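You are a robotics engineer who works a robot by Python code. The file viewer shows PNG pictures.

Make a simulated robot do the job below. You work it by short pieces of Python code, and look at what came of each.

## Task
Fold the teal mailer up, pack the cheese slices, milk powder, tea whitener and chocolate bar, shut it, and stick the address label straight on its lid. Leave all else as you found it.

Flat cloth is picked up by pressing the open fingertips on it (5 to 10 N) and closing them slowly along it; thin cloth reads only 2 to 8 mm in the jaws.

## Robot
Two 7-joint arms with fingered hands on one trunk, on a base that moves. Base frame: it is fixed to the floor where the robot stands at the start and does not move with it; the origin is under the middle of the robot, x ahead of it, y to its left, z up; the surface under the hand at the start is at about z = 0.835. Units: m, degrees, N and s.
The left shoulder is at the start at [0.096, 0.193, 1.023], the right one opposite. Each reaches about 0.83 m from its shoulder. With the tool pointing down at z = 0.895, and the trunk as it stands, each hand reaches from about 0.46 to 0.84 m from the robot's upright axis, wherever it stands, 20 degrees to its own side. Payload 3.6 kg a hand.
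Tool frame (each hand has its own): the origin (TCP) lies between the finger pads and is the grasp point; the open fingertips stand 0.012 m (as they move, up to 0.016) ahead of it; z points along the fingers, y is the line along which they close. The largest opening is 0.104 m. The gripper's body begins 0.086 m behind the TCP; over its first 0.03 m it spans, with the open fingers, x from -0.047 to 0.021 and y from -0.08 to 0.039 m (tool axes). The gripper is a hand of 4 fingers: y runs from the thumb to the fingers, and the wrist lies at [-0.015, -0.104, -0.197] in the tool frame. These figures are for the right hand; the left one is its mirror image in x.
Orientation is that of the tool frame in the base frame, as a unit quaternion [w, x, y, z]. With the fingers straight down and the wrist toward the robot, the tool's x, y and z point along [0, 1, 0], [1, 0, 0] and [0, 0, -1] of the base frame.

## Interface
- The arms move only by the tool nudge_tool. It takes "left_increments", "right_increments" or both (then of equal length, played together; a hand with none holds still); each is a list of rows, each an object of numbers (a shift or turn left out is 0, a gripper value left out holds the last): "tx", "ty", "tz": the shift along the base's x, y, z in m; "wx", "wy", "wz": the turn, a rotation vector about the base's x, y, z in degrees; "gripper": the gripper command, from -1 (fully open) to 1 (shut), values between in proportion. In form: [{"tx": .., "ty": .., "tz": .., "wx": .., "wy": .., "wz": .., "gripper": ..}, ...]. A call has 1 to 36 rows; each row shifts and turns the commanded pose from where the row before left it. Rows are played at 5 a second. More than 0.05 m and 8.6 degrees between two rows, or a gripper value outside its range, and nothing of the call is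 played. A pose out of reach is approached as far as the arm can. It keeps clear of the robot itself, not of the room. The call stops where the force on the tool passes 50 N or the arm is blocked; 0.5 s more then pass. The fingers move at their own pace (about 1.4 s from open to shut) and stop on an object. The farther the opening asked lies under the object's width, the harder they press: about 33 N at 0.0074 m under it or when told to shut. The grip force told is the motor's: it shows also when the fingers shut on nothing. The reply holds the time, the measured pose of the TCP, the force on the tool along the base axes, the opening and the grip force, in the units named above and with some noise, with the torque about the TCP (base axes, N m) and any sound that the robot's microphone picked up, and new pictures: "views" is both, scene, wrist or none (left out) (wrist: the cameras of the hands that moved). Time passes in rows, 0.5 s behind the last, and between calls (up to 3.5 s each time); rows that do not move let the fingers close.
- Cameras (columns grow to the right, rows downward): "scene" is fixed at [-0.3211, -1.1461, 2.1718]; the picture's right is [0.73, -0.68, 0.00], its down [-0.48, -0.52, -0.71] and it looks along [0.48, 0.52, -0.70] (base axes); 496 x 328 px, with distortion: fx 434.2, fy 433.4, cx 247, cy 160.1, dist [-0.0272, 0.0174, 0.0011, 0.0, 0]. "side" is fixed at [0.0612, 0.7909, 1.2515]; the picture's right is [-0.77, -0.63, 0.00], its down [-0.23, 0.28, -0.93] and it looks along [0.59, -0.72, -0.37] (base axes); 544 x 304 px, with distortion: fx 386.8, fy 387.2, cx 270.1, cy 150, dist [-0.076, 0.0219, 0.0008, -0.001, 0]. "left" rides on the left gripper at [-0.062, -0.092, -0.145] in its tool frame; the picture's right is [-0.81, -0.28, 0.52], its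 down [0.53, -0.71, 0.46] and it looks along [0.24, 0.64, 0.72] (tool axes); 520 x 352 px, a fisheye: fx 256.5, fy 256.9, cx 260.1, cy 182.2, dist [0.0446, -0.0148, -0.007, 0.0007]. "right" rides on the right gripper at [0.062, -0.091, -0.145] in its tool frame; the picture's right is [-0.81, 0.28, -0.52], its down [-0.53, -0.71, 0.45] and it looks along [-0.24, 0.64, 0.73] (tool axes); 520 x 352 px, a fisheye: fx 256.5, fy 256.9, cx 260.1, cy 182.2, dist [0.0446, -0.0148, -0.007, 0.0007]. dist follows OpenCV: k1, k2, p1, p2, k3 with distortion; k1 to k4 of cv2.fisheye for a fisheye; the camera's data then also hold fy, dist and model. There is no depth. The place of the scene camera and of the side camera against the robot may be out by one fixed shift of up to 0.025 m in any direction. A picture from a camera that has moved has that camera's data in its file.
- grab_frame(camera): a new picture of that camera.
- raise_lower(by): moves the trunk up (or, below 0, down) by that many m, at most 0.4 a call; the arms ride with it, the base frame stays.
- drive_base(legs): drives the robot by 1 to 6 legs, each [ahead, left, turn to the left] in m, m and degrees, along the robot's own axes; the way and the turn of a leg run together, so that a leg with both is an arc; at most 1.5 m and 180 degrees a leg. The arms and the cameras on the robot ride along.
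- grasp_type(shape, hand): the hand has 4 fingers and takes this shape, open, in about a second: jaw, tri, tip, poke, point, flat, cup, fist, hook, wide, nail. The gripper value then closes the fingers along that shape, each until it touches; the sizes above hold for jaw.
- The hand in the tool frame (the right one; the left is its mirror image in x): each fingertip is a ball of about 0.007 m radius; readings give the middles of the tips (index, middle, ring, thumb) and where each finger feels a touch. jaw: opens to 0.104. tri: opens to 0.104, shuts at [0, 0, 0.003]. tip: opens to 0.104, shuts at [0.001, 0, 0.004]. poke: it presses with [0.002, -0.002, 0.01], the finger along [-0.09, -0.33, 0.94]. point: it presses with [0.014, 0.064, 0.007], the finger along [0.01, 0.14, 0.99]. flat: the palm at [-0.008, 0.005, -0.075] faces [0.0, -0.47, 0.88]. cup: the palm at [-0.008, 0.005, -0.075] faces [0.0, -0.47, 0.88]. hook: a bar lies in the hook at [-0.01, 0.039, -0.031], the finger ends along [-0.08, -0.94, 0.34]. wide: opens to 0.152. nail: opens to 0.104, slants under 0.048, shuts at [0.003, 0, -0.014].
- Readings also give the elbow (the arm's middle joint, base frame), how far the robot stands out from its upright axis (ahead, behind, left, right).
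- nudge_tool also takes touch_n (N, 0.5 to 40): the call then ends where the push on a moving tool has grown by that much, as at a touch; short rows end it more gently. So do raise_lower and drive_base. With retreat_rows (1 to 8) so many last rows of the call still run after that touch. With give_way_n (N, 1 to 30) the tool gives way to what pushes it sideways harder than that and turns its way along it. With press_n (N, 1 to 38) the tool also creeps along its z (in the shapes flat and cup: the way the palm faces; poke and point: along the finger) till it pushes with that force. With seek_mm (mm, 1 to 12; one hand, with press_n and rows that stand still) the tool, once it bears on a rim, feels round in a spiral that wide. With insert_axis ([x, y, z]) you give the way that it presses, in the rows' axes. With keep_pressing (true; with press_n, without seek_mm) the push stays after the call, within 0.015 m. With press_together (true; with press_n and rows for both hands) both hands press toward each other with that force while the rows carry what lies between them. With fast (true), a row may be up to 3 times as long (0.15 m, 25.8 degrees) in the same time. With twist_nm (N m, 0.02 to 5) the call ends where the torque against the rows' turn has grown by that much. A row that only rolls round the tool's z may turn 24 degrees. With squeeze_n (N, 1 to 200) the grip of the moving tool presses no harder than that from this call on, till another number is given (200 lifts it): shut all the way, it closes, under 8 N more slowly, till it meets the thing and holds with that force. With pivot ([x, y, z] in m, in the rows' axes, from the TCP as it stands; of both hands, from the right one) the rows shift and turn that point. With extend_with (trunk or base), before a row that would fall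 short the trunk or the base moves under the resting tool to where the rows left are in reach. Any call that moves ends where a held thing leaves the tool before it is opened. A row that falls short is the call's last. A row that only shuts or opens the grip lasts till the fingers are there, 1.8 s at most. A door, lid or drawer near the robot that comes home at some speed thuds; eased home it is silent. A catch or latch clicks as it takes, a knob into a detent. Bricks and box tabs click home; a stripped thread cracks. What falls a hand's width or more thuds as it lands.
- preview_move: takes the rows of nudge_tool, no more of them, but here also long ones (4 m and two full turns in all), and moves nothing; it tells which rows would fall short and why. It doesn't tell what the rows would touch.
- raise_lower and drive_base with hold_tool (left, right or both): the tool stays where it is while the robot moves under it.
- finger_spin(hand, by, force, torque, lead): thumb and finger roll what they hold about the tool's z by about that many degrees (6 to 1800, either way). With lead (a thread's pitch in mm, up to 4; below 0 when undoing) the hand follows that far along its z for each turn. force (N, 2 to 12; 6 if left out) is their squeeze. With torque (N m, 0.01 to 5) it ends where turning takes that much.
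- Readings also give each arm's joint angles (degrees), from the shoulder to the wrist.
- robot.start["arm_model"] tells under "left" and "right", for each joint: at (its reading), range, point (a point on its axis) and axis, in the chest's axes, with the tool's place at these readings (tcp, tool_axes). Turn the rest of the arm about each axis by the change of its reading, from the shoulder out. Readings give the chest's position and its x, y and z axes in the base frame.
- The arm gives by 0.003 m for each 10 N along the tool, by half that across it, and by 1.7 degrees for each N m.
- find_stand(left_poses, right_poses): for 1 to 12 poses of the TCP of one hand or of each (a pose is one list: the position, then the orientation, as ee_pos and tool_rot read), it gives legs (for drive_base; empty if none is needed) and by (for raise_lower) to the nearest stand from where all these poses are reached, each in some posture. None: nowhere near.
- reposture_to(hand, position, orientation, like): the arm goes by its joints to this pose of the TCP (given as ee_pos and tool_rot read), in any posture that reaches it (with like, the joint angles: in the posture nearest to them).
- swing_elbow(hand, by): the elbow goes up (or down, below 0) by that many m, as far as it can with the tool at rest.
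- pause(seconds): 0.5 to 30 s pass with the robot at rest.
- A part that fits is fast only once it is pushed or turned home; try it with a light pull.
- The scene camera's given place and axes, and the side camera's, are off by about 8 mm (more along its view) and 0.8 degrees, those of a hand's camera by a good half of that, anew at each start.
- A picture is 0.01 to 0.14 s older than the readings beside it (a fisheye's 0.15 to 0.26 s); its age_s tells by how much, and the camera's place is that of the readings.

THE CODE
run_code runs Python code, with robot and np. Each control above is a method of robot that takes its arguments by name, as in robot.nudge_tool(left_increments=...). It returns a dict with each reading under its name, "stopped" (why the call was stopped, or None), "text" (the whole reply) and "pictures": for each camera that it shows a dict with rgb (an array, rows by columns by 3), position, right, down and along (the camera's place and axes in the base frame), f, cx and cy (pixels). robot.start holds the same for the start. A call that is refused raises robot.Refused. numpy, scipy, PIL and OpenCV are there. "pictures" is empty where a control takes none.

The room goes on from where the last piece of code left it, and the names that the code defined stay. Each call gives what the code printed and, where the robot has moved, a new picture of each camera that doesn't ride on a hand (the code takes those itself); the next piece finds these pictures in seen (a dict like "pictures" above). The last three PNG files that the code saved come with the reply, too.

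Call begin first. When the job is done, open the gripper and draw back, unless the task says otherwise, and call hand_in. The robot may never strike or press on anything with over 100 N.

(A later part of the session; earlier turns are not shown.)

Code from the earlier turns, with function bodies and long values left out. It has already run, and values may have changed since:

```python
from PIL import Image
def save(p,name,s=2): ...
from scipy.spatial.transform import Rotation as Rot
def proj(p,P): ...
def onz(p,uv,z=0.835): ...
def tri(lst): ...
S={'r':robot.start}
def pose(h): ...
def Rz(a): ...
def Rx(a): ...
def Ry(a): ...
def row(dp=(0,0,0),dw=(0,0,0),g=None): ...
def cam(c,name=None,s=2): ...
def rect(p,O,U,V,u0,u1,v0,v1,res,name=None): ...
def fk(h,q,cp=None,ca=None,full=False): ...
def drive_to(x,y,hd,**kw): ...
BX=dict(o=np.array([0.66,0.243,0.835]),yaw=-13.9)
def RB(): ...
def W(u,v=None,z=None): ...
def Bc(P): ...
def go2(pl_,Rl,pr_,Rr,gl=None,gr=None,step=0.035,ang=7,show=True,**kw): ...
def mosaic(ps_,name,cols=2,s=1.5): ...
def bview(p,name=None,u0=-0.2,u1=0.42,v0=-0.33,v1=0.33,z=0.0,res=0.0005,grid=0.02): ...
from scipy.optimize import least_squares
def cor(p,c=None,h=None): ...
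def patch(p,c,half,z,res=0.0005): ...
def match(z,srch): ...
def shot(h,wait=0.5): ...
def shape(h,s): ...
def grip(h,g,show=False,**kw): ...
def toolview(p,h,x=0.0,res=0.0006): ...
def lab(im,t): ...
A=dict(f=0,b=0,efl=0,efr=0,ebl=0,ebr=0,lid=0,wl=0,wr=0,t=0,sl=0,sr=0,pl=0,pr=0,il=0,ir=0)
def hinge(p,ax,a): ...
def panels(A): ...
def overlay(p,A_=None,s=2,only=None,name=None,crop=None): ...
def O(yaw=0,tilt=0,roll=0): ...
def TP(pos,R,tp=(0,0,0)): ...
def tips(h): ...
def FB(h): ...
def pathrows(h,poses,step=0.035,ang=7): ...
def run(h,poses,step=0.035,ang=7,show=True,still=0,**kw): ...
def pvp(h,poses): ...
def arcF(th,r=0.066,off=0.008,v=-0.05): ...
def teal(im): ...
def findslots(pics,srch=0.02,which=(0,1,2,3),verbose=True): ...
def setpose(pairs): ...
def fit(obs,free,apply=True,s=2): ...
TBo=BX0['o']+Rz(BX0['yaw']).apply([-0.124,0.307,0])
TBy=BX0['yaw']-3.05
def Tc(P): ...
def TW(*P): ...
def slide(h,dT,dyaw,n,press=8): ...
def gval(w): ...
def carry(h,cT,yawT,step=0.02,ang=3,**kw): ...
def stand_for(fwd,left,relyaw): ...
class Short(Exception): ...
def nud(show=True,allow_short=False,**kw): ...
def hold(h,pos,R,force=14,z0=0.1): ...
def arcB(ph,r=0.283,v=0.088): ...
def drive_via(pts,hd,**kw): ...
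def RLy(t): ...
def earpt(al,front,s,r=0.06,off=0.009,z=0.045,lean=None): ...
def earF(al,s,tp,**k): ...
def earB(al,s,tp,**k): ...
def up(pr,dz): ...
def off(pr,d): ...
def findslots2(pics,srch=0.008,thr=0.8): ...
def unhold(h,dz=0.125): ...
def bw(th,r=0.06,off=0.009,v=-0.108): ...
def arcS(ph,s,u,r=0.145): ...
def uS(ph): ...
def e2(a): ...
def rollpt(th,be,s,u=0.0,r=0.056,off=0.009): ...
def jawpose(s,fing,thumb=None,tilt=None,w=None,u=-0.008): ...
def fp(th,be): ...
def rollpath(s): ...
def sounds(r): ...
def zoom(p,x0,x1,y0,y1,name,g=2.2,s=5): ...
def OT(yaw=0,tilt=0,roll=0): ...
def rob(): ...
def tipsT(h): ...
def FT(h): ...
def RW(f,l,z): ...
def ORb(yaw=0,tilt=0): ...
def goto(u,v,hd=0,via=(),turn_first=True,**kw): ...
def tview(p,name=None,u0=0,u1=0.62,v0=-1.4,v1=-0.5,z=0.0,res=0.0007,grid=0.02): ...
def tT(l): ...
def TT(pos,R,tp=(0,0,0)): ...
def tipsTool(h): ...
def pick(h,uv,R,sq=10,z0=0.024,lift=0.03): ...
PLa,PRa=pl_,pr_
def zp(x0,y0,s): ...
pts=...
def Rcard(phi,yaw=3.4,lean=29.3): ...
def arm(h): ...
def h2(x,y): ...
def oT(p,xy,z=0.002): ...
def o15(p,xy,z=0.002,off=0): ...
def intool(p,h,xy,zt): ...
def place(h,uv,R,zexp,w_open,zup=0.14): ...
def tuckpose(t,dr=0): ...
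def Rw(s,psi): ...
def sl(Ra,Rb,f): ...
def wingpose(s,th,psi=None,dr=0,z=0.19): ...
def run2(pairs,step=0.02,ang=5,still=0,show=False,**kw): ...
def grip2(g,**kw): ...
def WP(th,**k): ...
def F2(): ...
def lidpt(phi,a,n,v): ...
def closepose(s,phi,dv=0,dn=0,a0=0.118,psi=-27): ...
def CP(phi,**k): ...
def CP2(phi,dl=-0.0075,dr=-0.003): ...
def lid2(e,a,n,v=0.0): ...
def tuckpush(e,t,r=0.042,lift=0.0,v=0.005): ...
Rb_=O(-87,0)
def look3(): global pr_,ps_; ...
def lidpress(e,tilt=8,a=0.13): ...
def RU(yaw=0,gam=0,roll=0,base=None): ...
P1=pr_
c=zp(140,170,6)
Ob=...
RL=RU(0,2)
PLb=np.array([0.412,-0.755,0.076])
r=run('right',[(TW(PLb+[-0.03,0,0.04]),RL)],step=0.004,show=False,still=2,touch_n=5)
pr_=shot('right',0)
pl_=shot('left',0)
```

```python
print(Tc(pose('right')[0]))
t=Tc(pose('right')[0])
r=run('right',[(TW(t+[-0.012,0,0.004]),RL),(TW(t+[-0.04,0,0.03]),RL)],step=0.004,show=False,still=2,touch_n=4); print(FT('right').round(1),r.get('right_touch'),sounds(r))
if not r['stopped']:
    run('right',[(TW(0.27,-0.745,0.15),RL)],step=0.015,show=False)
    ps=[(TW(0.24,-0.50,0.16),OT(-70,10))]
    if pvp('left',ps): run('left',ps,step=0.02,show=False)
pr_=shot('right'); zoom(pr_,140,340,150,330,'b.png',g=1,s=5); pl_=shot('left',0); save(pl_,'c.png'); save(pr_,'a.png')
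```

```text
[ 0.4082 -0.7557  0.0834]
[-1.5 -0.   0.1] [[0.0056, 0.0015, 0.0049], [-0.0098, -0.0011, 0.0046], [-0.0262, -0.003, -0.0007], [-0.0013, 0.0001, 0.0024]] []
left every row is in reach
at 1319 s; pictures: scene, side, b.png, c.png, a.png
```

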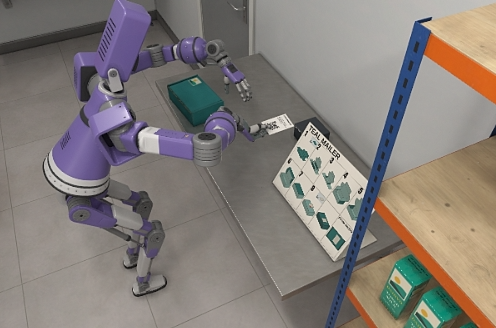

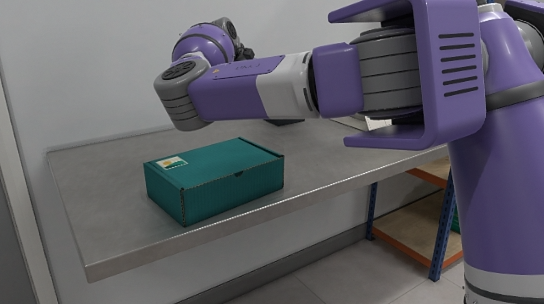

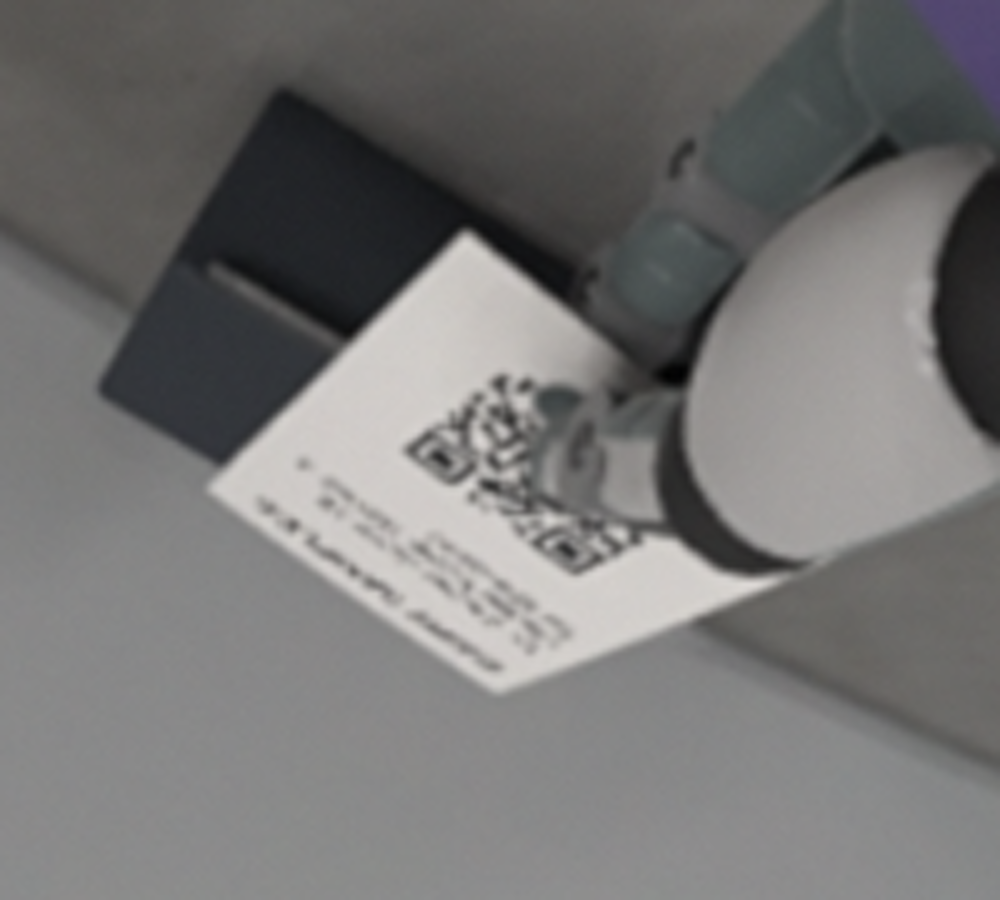

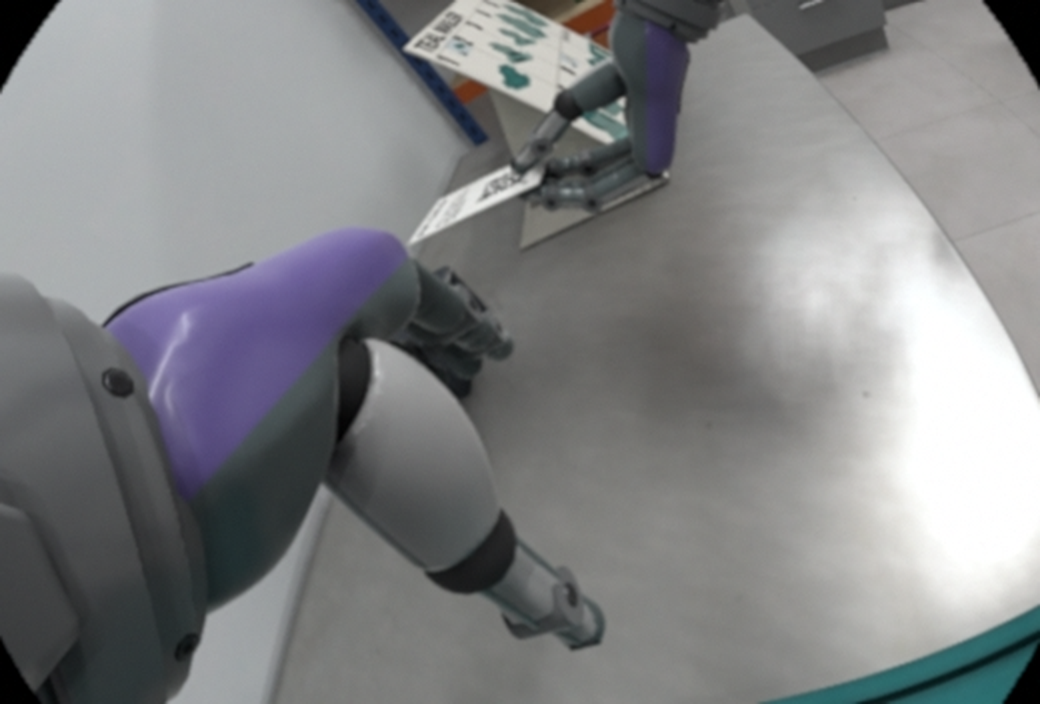

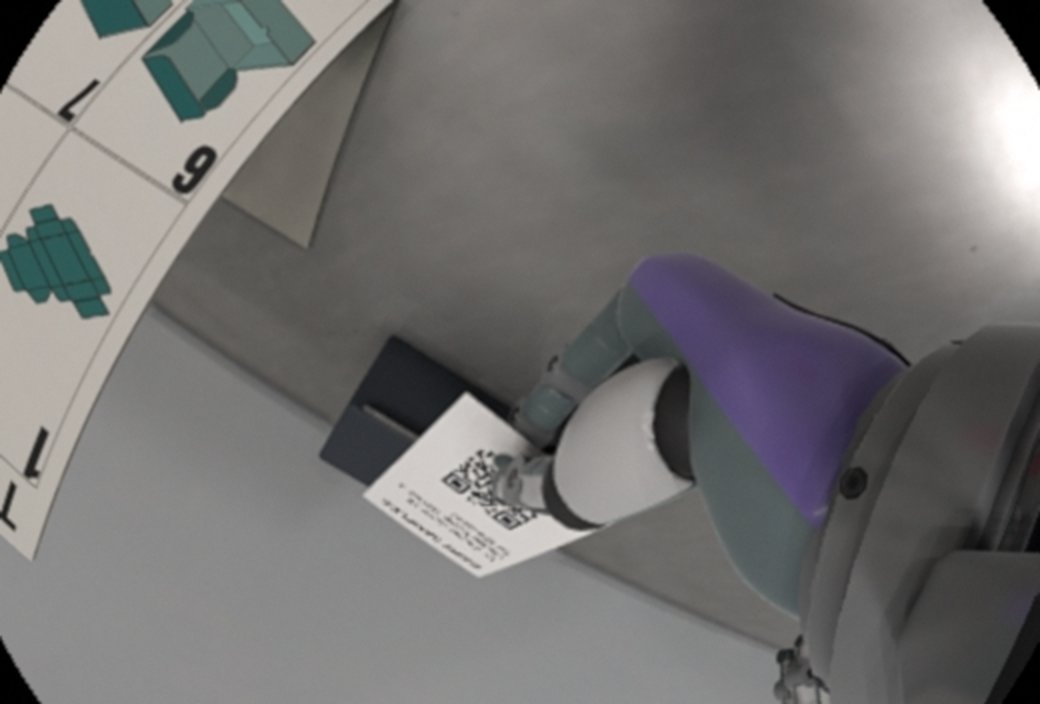

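```python
zoom(pl_,195,295,65,135,'a.png',g=1,s=10)
print(pose('right')[0], oT(pr_,(393,336),0.002))
```

```text
[ 0.6575 -0.225   0.9846] [ 0.4322 -0.8099  0.002 ]
at 1319 s; pictures: a.png
```

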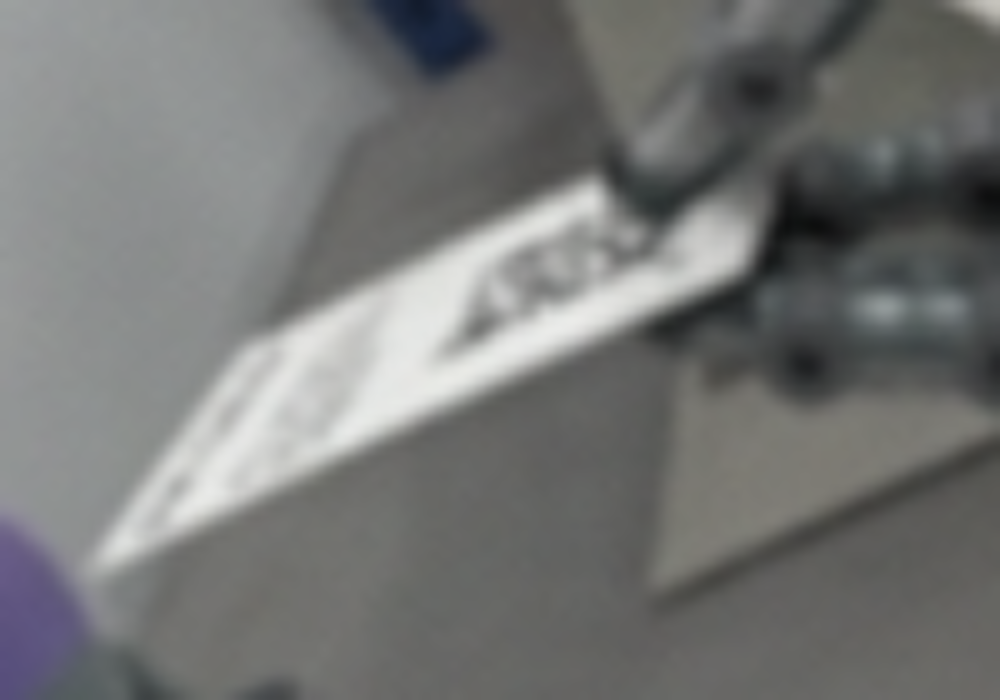

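```python
LW,LL=0.0762,0.1143
def labc(L=LL,Wd=LW): return {'FL':np.array([-L/2,Wd/2,0]),'FR':np.array([-L/2,-Wd/2,0]),'BL':np.array([L/2,Wd/2,0]),'BR':np.array([L/2,-Wd/2,0])}
def fitlab(obs,P0,R0l,size=False):
    def res(x):
        R=Rot.from_rotvec(x[3:6])*R0l; P=P0+x[:3]; C=labc(*( (LL*(1+x[6]),LW*(1+x[7])) if size else (LL,LW))); out=[]
        for p,k,xy in obs:
            if isinstance(k,str): out+=list(proj(p,P+R.apply(C[k]))[0]-np.array(xy))
            else:
                uv=proj(p,P+R.apply(np.linspace(C[k[0]],C[k[1]],80))); j=min(np.argmin(np.linalg.norm(uv-xy,axis=1)),78); t=uv[j+1]-uv[j]; t/=np.linalg.norm(t); e=np.array(xy)-uv[j]; out.append(t[0]*e[1]-t[1]*e[0])
        return np.array(out)
    so=least_squares(res,np.zeros(8 if size else 6)+1e-4,x_scale=[0.001]*3+[0.01]*(5 if size else 3)); x=so.x
    print('res',so.fun.round(1),x[6:]); return P0+x[:3],Rot.from_rotvec(x[3:6])*R0l
a=zp(195,65,10); b=zp(140,150,5)
obs=[(pr_,'FR',b(468,226)),(pr_,'BR',b(205,489)),(pr_,'BL',b(499,695)),(pr_,('BL','FL'),b(760,588)),(pr_,('FR','FL'),b(620,349)),
     (pl_,'BL',a(85,580)),(pl_,'BR',a(243,350)),(pl_,'FL',a(752,272)),(pl_,('BR','FR'),a(590,175))]
p,R=pose('right')
for sz in (True,False):
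    Pl,Rl=fitlab(obs,TW(0.31,-0.74,0.15),Rz(TBy),sz)
    print(Tc(Pl),(Rz(-TBy)*Rl).as_euler('ZYX',degrees=True).round(1),'in tool',R.inv().apply(Pl-p).round(4))
LT=(R.inv().apply(Pl-p),R.inv()*Rl)
```

```text
res [-0.  -0.   0.3 -0.2  1.  -1.1  0.4  1.1 -1.3 -0.5 -0.9 -0.7 -1.8 -0.7  0.7] [0.0065 0.013 ]
[ 0.3124 -0.7426  0.1512] [-0.9 -2.9  6.7] in tool [-0.0037 -0.0026  0.0412]
res [ 0.2  0.2  0.8  0.   0.7 -1.1  0.9  0.9 -1.1 -1.  -0.9 -0.6 -1.9 -0.8  0.6] []
[ 0.3124 -0.7427  0.1512] [-0.8 -3.1  6.9] in tool [-0.0036 -0.0026  0.0412]
at 1319 s; pictures: none, as the robot has not moved
```

```python
t=Tc(W(-0.495,-0.01,0))
goto(t[0],t[1],BX['yaw']-TBy-14)
print(Bc(pose('left')[0]),Bc(pose('right')[0]),S['right_grip_width'])
ps=[(W(0.075,0.05,0.15),Rb_,gval(0.036))]
if pvp('left',ps): run('left',ps,step=0.02,show=False)
pl_=shot('left'); overlay(pl_,A,only=['lid','pl','pr','f'],name='a.png'); bview(pl_,'b.png',-0.11,0.11,-0.15,0.15,z=0.082,res=0.00025)
PL1=pl_
```

```text
[0.1456, 0.3322, -24.6] None box coords [-0.4964 -0.0148  0.0004]
rob [-0.381  -0.3623 -7.65  ] [0.659, 0.26, 0.417, 0.492]
[ 0.0961 -0.1187  0.1598] [ 0.0666 -0.3641  0.1515] 0.0
left every row is in reach
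at 1328 s; pictures: scene, side, a.png, b.png
```

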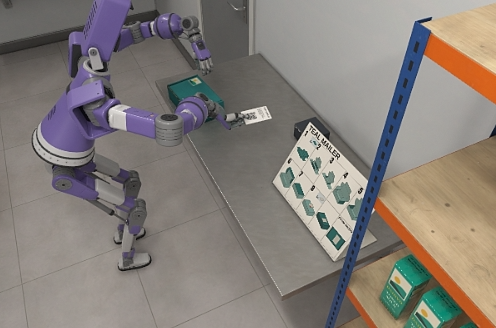

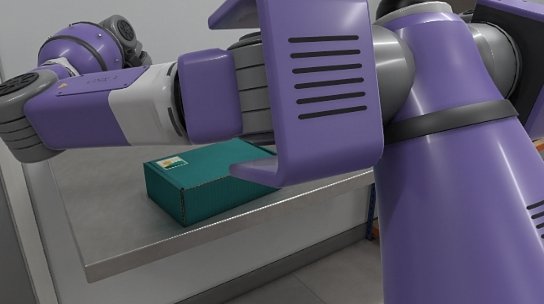

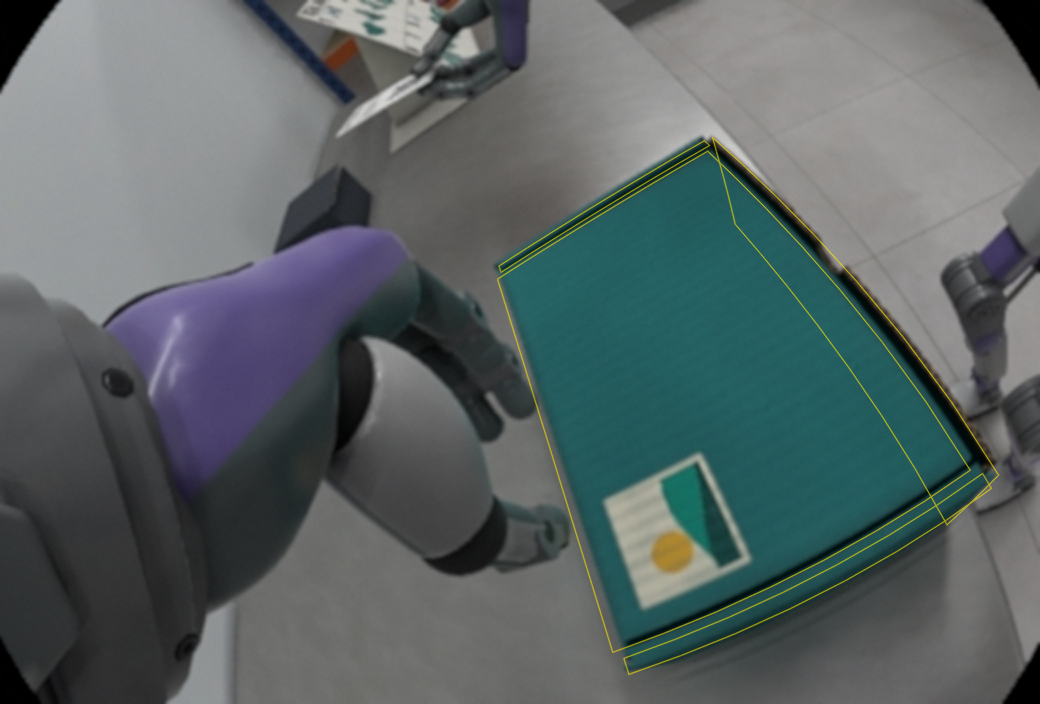

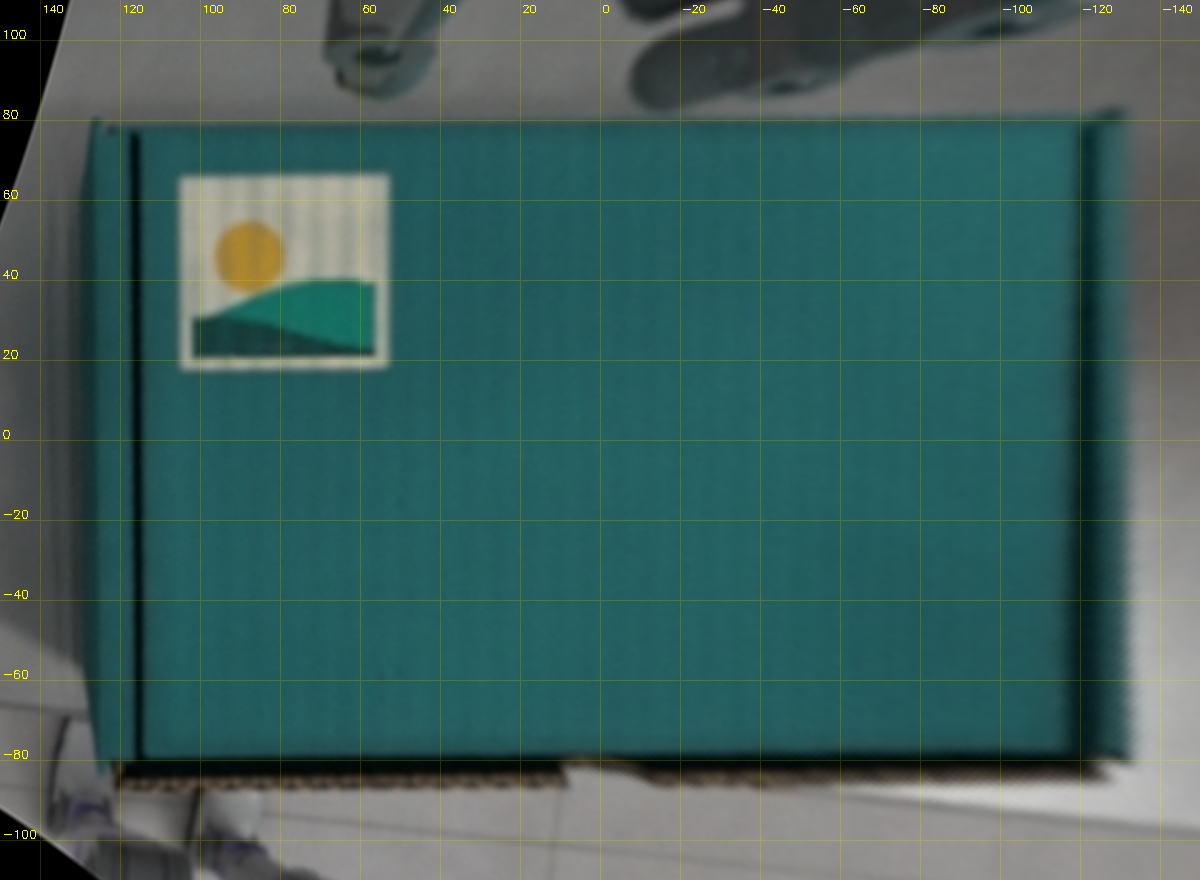

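```python
BX['o']=W(0.0002,-0.002,0); BX['yaw']+=0.5
ZL=0.0822
def labpose(gam,gap,du=0,dv=0,dyaw=0):
    Rl=RB()*Rz(dyaw)*Ry(gam); far=W(LL/2+du,-0.020+dv,ZL+gap); Pl=far-Rl.apply([LL/2,0,0])
    R=Rl*LT[1].inv(); return (Pl-R.apply(LT[0]),R)
run('left',[(W(0.10,0.07,0.16),Rb_)],step=0.02,show=False)
ps=[(W(0.0,-0.2,0.16),sl(pose('right')[1],labpose(14,0)[1],0.5)),labpose(14,0.035)]
if pvp('right',ps+[labpose(14,0),labpose(14,0.005,du=-0.05)]):
    run('right',ps,step=0.015,ang=4,show=False); run('right',[labpose(14,0.018)],step=0.005); print(arm('right'),arm('left'))
pl_=shot('left'); pr_=shot('right',0); save(pl_,'a.png'); save(pr_,'b.png')
```

```text
right every row is in reach
t 1335.0 stopped: None
  right [0.5941 0.2361 0.9616] F [0.3, 0.1, -0.8] T [0.0, -0.02, 0.0] w 0.0 gf 9.8 J [127.0, 2.3, -104.9, 117.5, 58.7, -85.7, -78.3]
   | right_touch: [[0.0067, 0.0014, 0.0042], [-0.0095, -0.0007, 0.0036], [-0.0269, -0.0028, 0.0002], [-0.0011, 0.0001, 0.0032]]
   | right joints allow a turn about the tool's z of: [160.0, -50.0]
  tips [[-0.0366, -0.0286, 0.1206], [-0.036, -0.0134, 0.119], [-0.0399, 0.0034, 0.1199], [-0.0337, -0.0226, 0.1309]] FB [ 0.3  0.2 -0.8]
{'sh': array([-0.337, -0.56 ,  0.331]), 'el': array([-0.027, -0.585,  0.37 ]), 'wr': array([-0.078, -0.312,  0.287])} {'sh': array([-0.287, -0.178,  0.331]), 'el': array([-0.048,  0.02 ,  0.289]), 'wr': array([ 0.202, -0.108,  0.357])}
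at 1336 s; pictures: scene, side, a.png, b.png
```

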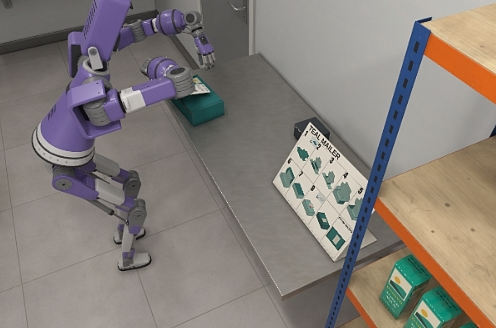

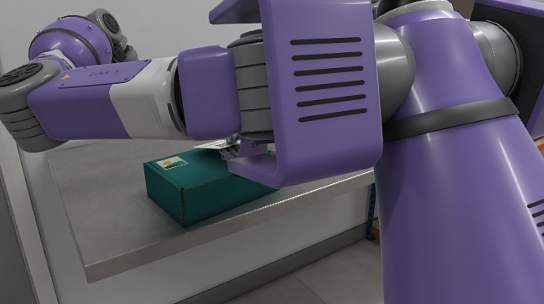

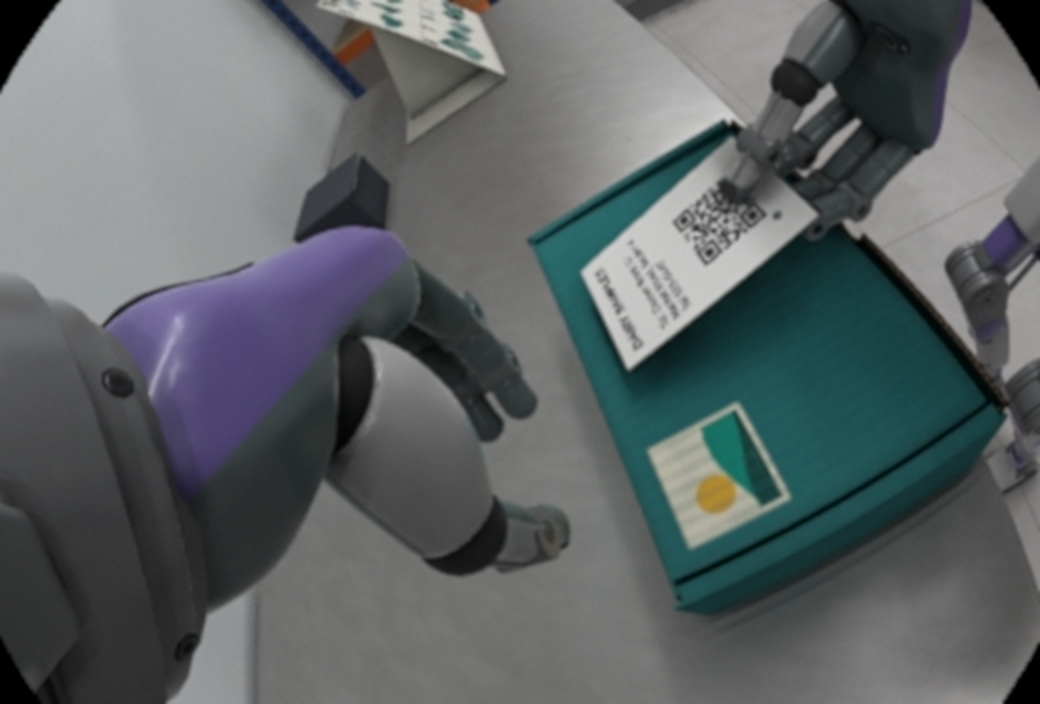

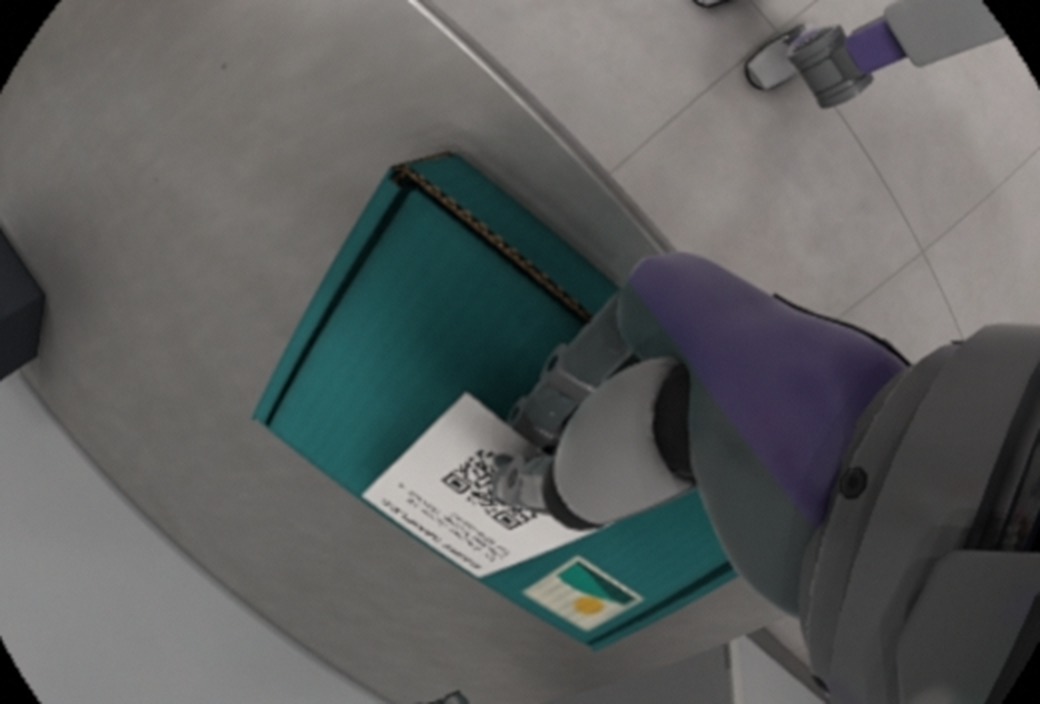

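```python
zoom(pl_,275,425,55,205,'a.png',g=1,s=7); zoom(pr_,170,330,185,330,'b.png',g=1,s=7)
ia=bview(pl_,None,-0.11,0.11,-0.15,0.15,z=0.082,res=0.0004); ib=bview(pr_,None,-0.11,0.11,-0.15,0.15,z=0.082,res=0.0004)
Image.fromarray(np.clip(np.hstack([ia,ib]).astype(float)*1.3,0,255).astype(np.uint8)).save('c.png')
```

```text
at 1336 s; pictures: a.png, b.png, c.png
```

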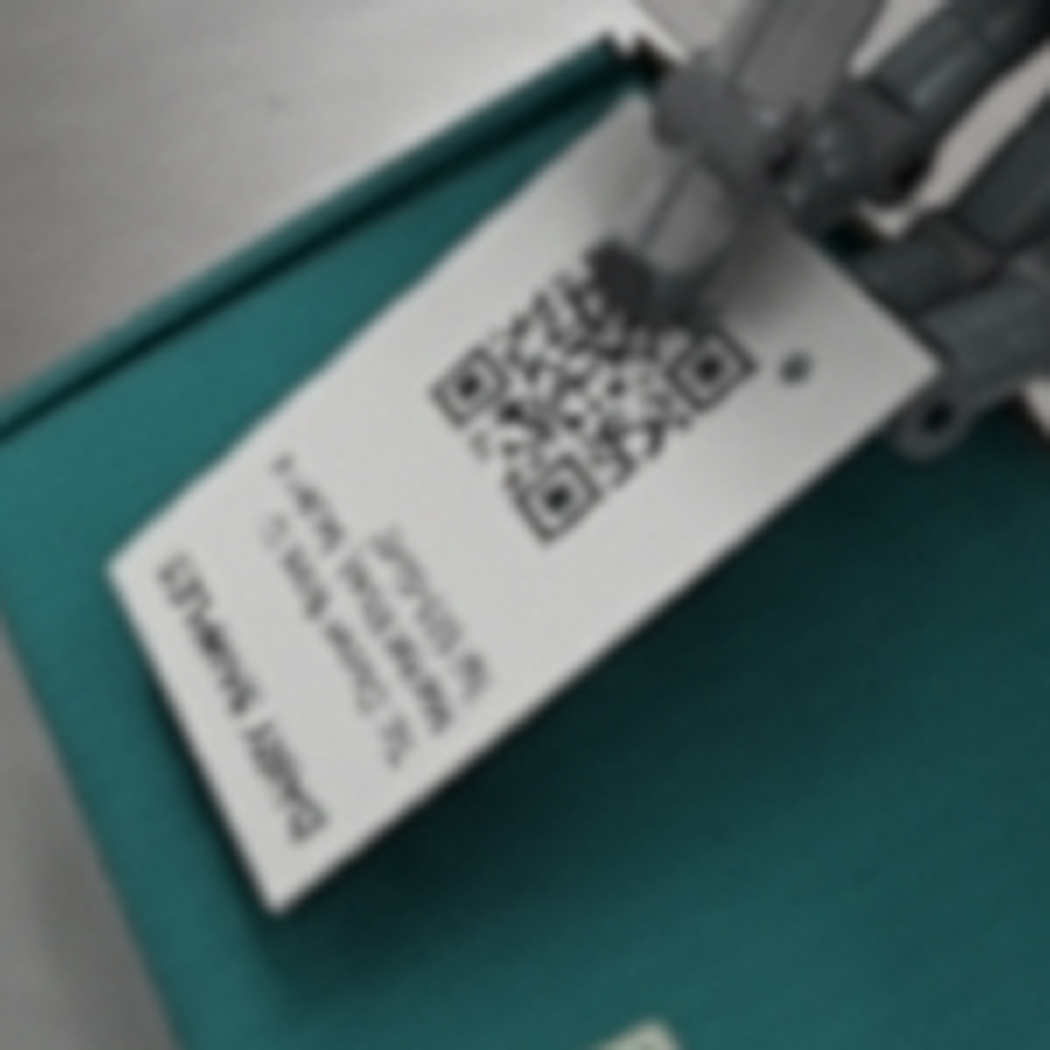

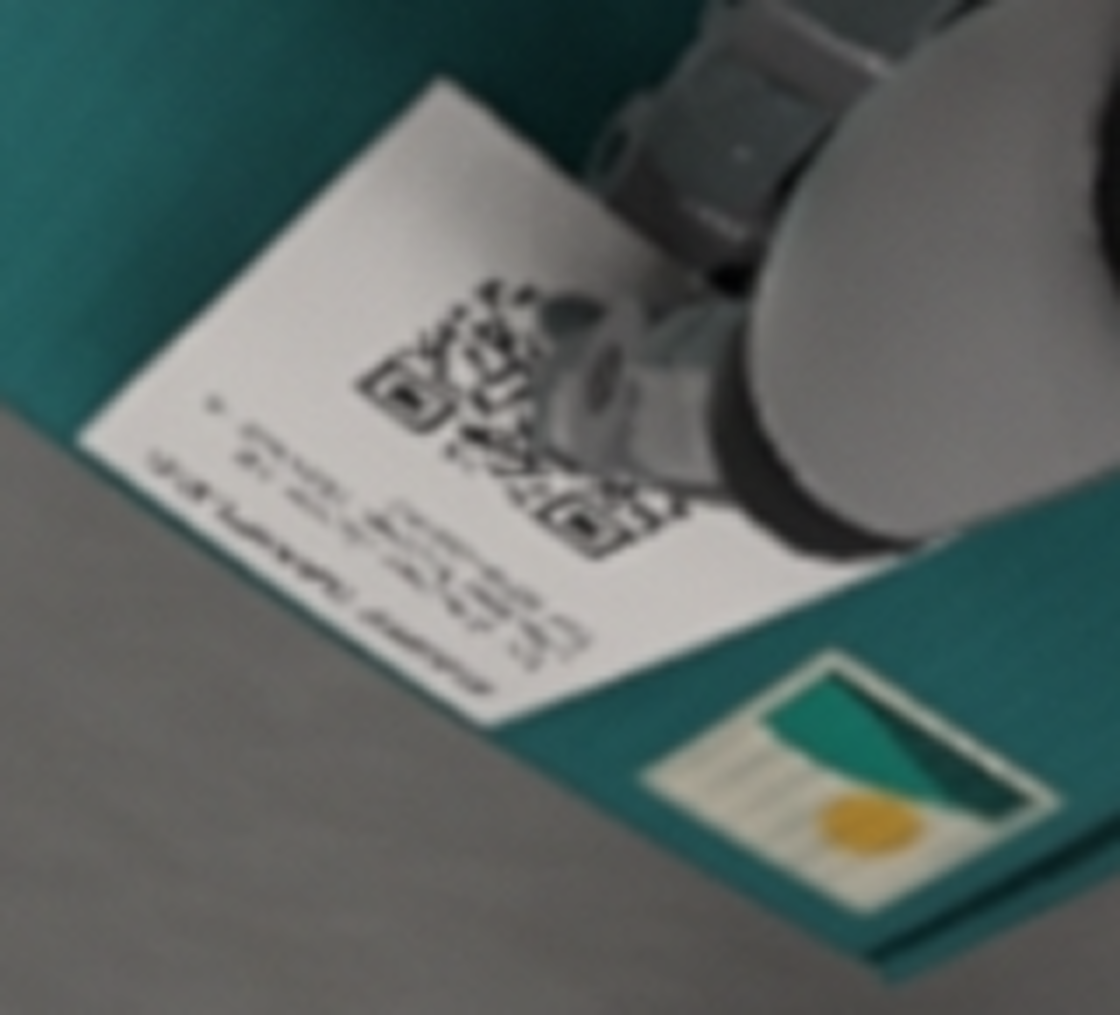

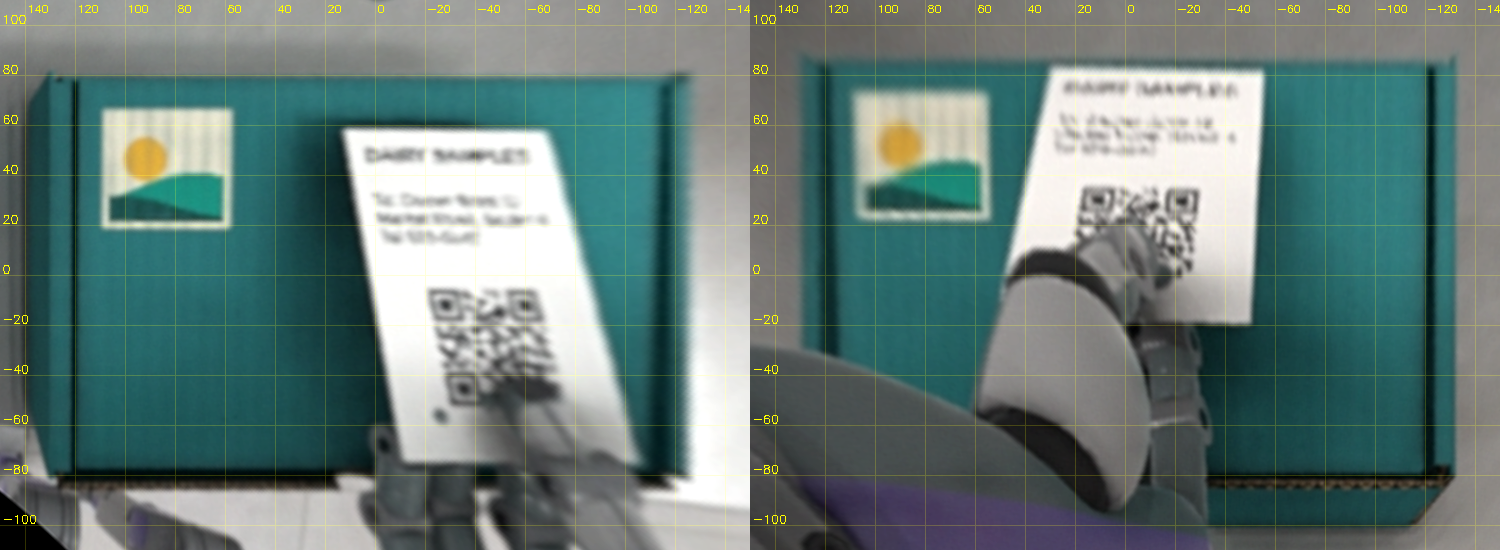

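```python
a=zp(275,55,7); b=zp(170,185,7)
obs=[(pr_,'FR',b(443,72)),(pr_,'BR',b(73,438)),(pr_,'BL',b(486,730)),(pr_,('BL','FL'),b(850,580)),(pr_,('FR','FL'),b(670,258)),
     (pl_,'BL',a(275,917)),(pl_,'BR',a(103,568)),(pl_,'FL',a(940,368)),(pl_,'FR',a(636,90))]
p,R=pose('right')
Pl,Rl=fitlab(obs,p+R.apply(LT[0]),R*LT[1],False)
print('centre',Bc(Pl),(RB().inv()*Rl).as_euler('ZYX',degrees=True).round(2)); print({k:Bc(Pl+Rl.apply(v)) for k,v in labc().items()})
print('was',Bc(p+R.apply(LT[0])),(RB().inv()*R*LT[1]).as_euler('ZYX',degrees=True).round(2))
for k,(x,y) in {'logo FR':(h2(738,402),b(833,648)),'logo BR':(h2(647,449),b(636,778)),'logo BL':(h2(690,549),b(868,916)),'logo FL':(h2(791,498),b(1065,802)),'box BR':(h2(528,240),h2(253,416)),'box FR':(h2(726,120),h2(391,168))}.items():
    X,e=tri([(pl_,x),(pr_,y)]); print(k,Bc(X),[q.tolist() for q in e])
for k,(x,y) in {'BL':(a(275,917),b(486,730)),'BR':(a(103,568),b(73,438)),'FR':(a(636,90),b(443,72))}.items():
    X,e=tri([(pl_,x),(pr_,y)]); print(k,Bc(X),[q.tolist() for q in e])
```

```text
res [ 2.8  1.1  3.3  0.2  2.7 -2.   0.5  2.3 -3.2 -1.1 -2.7 -0.7 -2.4 -1.1 -3.1 -1. ] []
centre [ 0.0038 -0.0166  0.1121] [-0.16 14.58 -0.35]
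{'FL': array([-0.0514,  0.0217,  0.1263]), 'FR': array([-0.0515, -0.0545,  0.1267]), 'BL': array([0.0592, 0.0214, 0.0975]), 'BR': array([ 0.0591, -0.0548,  0.098 ])}
was [ 0.0012 -0.0196  0.1154] [-0.15 14.3  -0.07]
logo FR [0.0206 0.0562 0.081 ] [[-2.8, -0.6], [2.4, -0.5]]
logo BR [0.0684 0.0554 0.0831] [[-3.2, -1.0], [2.5, -0.7]]
logo BL [0.0677 0.1081 0.0844] [[-2.8, -0.8], [1.9, -0.4]]
logo FL [0.0205 0.1082 0.0824] [[-2.5, -0.5], [1.8, -0.2]]
box BR [ 0.0823 -0.1298  0.0805] [[-2.0, -1.0], [2.5, -1.0]]
box FR [-0.0819 -0.1295  0.0799] [[-2.3, -0.6], [4.1, -1.0]]
BL [0.0592 0.022  0.0986] [[-3.3, -1.2], [2.9, -1.0]]
BR [ 0.0588 -0.056   0.0972] [[-2.5, -1.1], [2.8, -1.1]]
FR [-0.0524 -0.0548  0.1255] [[-2.3, -0.6], [3.6, -1.0]]
at 1336 s; pictures: none, as the robot has not moved
```

```python
LT=(R.inv().apply(Pl-p),R.inv()*Rl); ZL=0.0825
KW=dict(du=0.0005,dv=0.0007)
run('right',[labpose(14,0.010,**KW)],step=0.003,show=False)
r=run('right',[labpose(14,0.002,**KW)],step=0.001,show=False,still=3,touch_n=2); print(r['stopped'],FB('right').round(1),r.get('right_touch'))
Rpin=O(-83,0,6)
def pinpose(u,v,z): return (TP((u,v,z+0.007),Rpin,(-0.003,0,0.0035)),Rpin)
ps=[pinpose(0.075,0.02,0.135),pinpose(0.047,-0.019,0.105)]
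if pvp('left',ps+[pinpose(0.047,-0.019,0.08)]): run('left',ps,step=0.012); 
pl_=shot('left'); pr_=shot('right',0); save(pl_,'a.png'); zoom(pr_,130,360,150,340,'b.png',g=1.2,s=5)
bview(pl_,'c.png',-0.11,0.11,-0.15,0.15,z=0.084,res=0.00025)
```

```text
STOP stopped in row 7 (right hand): the force on the tool changed by as much as was asked; the commanded pose now lies on the row's line, as far along as the tool got
stopped in row 7 (right hand): the force on the tool changed by as much as was asked; the commanded pose now lies on the row's line, as far along as the tool got [ 1.5  0.2 -0.6] [[0.0059, 0.0009, 0.0033], [-0.0101, -0.0011, 0.0036], [-0.0272, -0.0024, -0.0003], [-0.0012, -0.0004, 0.0022]]
left every row is in reach
t 1341.4 stopped: None
  left [0.6835 0.2249 0.9523] F [0.0, 0.4, 0.4] T [-0.02, -0.02, -0.01] w 0.0366 gf 0.1 J [98.3, 49.4, -65.7, 101.7, -92.5, 64.6, 156.8]
   | right_touch: [[0.0063, 0.0011, 0.0036], [-0.0097, -0.001, 0.0042], [-0.0271, -0.003, 0.0], [-0.0007, 0.0004, 0.0029]]
   | left joints allow a turn about the tool's z of: [330.0, -10.0]
  tips [[0.0492, -0.0437, 0.1136], [0.0659, -0.0413, 0.1149], [0.0814, -0.0411, 0.1206], [0.0492, 0.0079, 0.1144]] FB [-0.1  0.4  0.4]
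at 1342 s; pictures: scene, side, a.png, b.png, c.png
```

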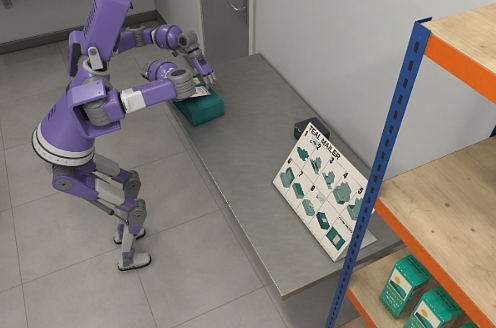

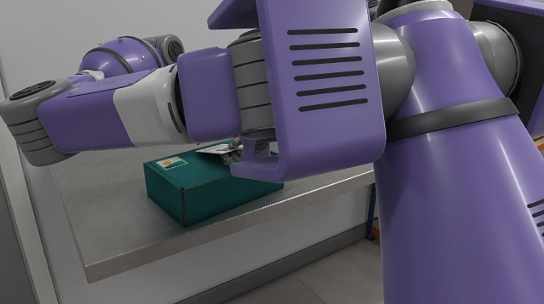

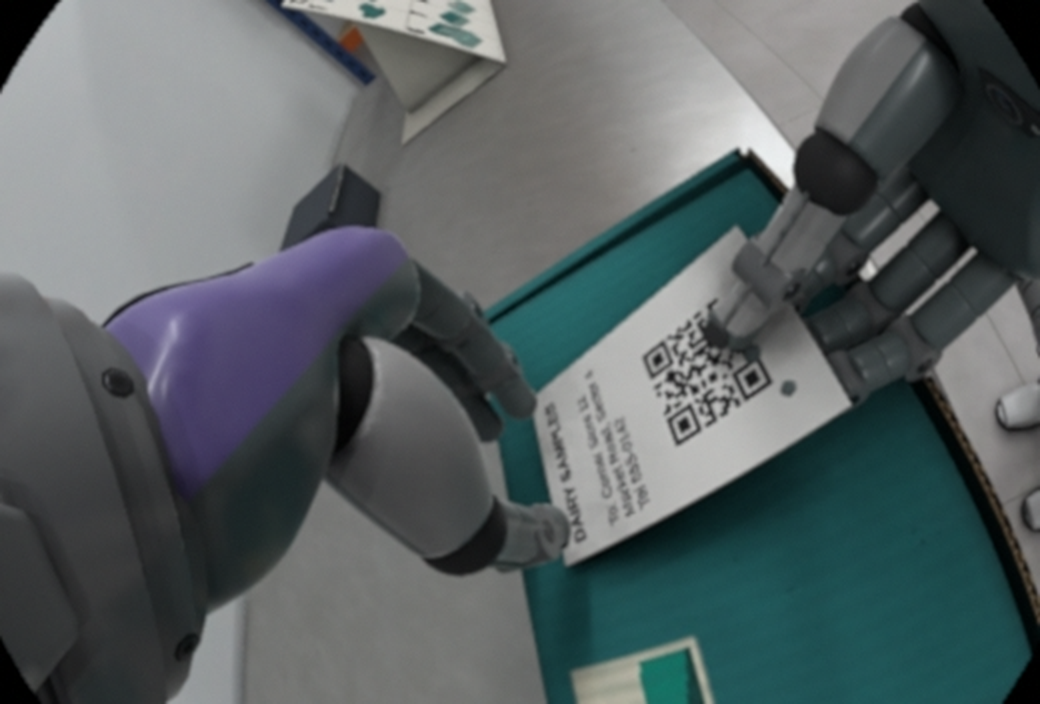

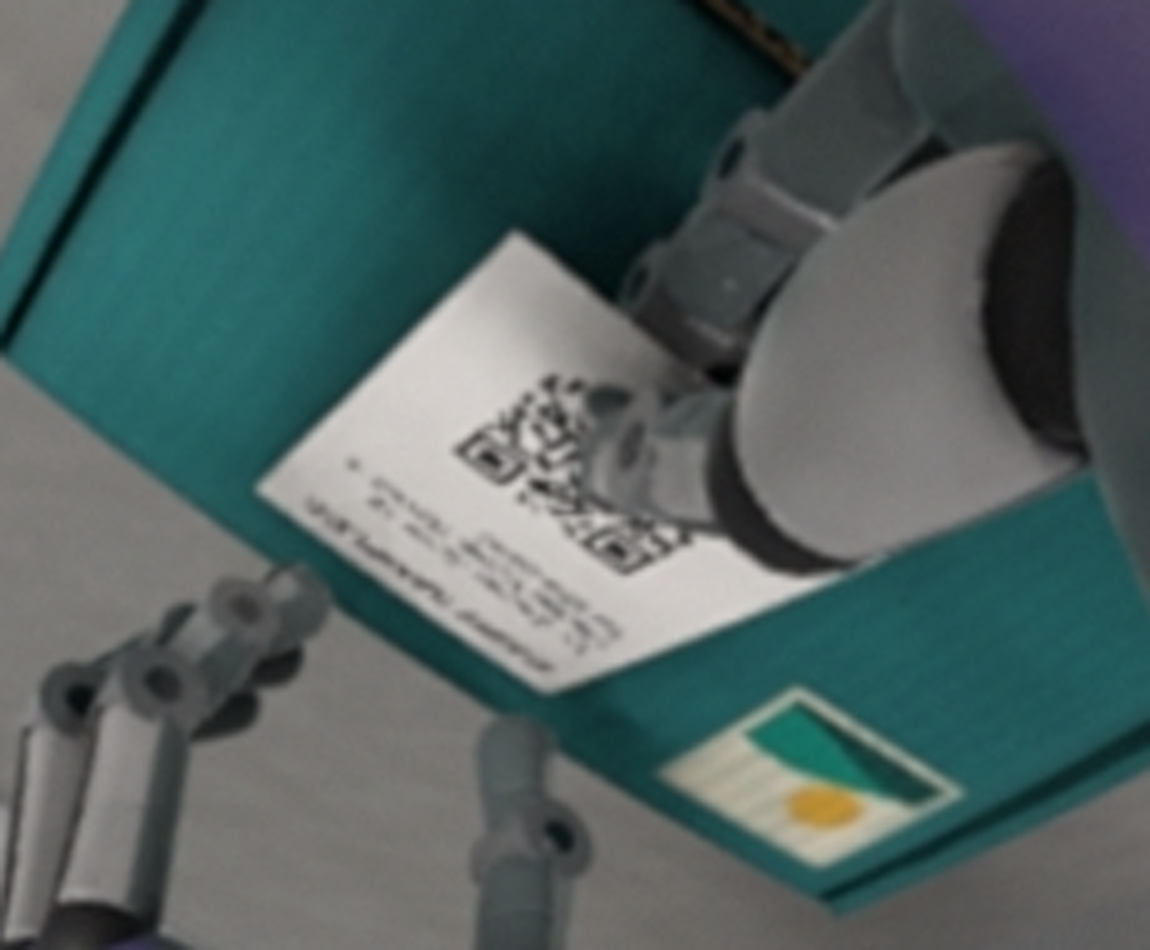

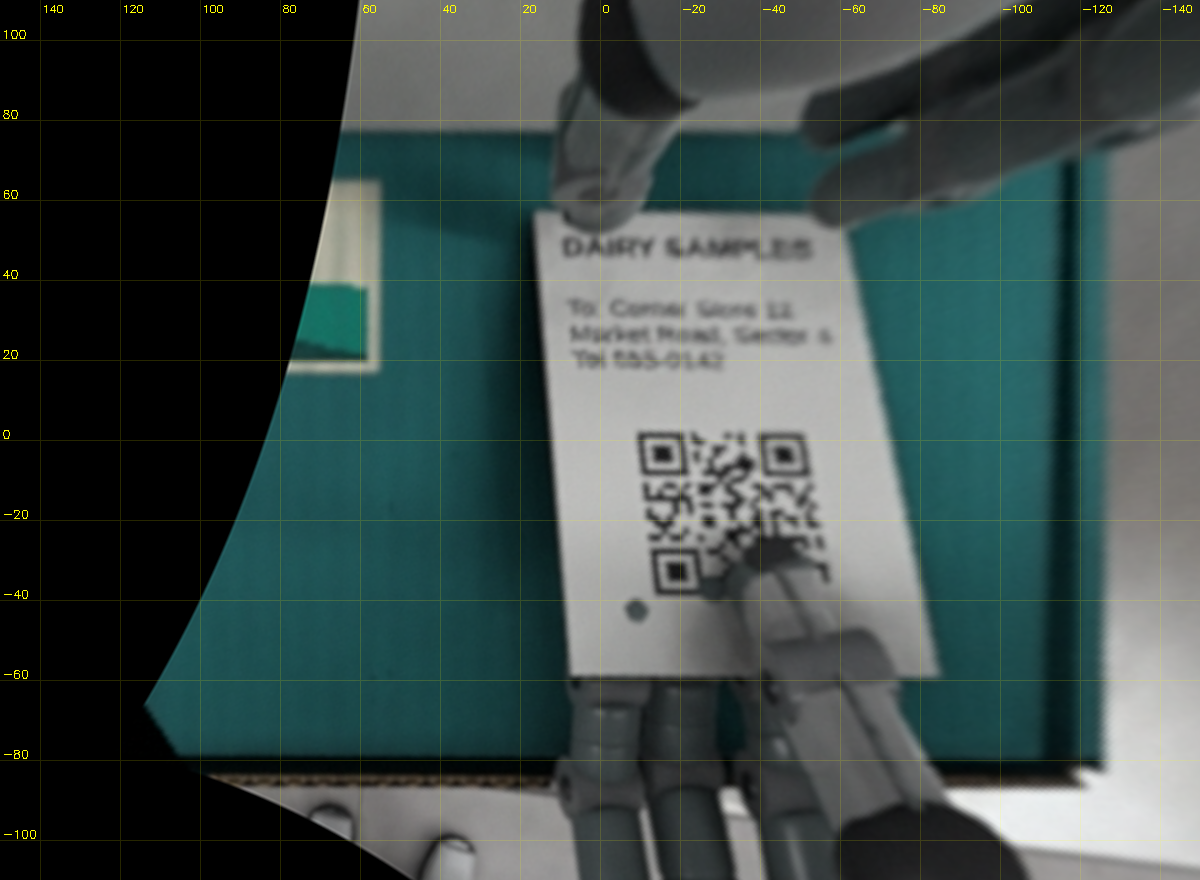

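```python
def labnow():
    p,R=pose('right'); Pl=p+R.apply(LT[0]); Rl=R*LT[1]; return {k:Bc(Pl+Rl.apply(v)) for k,v in labc().items()}
print(labnow())
r=run('right',[labpose(14,0.0005,**KW)],step=0.001,show=False,still=3); print(FB('right').round(1),r.get('right_touch'),sounds(r),labnow())
run('left',[pinpose(0.047,-0.0195,0.093)],step=0.004,show=False)
r=run('left',[pinpose(0.047,-0.0195,0.080)],step=0.001,show=False,touch_n=2.5); print(r['stopped'],F2(),r.get('left_touch'),tips('left'),sounds(r))
pl_=shot('left'); pr_=shot('right',0); zoom(pr_,130,360,150,340,'b.png',g=1.2,s=5)
bview(pl_,'c.png',-0.11,0.11,-0.15,0.15,z=0.084,res=0.00025)
```

```text
{'FL': array([-0.0526,  0.0178,  0.1128]), 'FR': array([-0.0523, -0.0584,  0.1129]), 'BL': array([0.0583, 0.0182, 0.085 ]), 'BR': array([ 0.0586, -0.058 ,  0.085 ])}
[ 2.4 -2.6  6.5] [[0.006, 0.0007, 0.0035], [-0.0115, 0.0417, -0.0325], [-0.027, -0.0026, -0.0003], [-0.0018, 0.0001, 0.0042]] [] {'FL': array([-0.0532,  0.0198,  0.1122]), 'FR': array([-0.0528, -0.0564,  0.1123]), 'BL': array([0.0576, 0.0203, 0.084 ]), 'BR': array([ 0.0579, -0.0559,  0.0842])}
STOP stopped in row 6 (left hand): the force on the tool changed by as much as was asked; the commanded pose now lies on the row's line, as far along as the tool got
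stopped in row 6 (left hand): the force on the tool changed by as much as was asked; the commanded pose now lies on the row's line, as far along as the tool got (array([0.8, 0.5, 1.5]), array([ 1.9, -0.5,  1.4])) [[-0.0097, 0.0256, 0.0119], None, None, None] [[ 0.0473 -0.0446  0.0968]
 [ 0.0639 -0.0423  0.0982]
 [ 0.0794 -0.0421  0.104 ]
 [ 0.0473  0.0069  0.0976]] []
at 1347 s; pictures: scene, side, b.png, c.png
```

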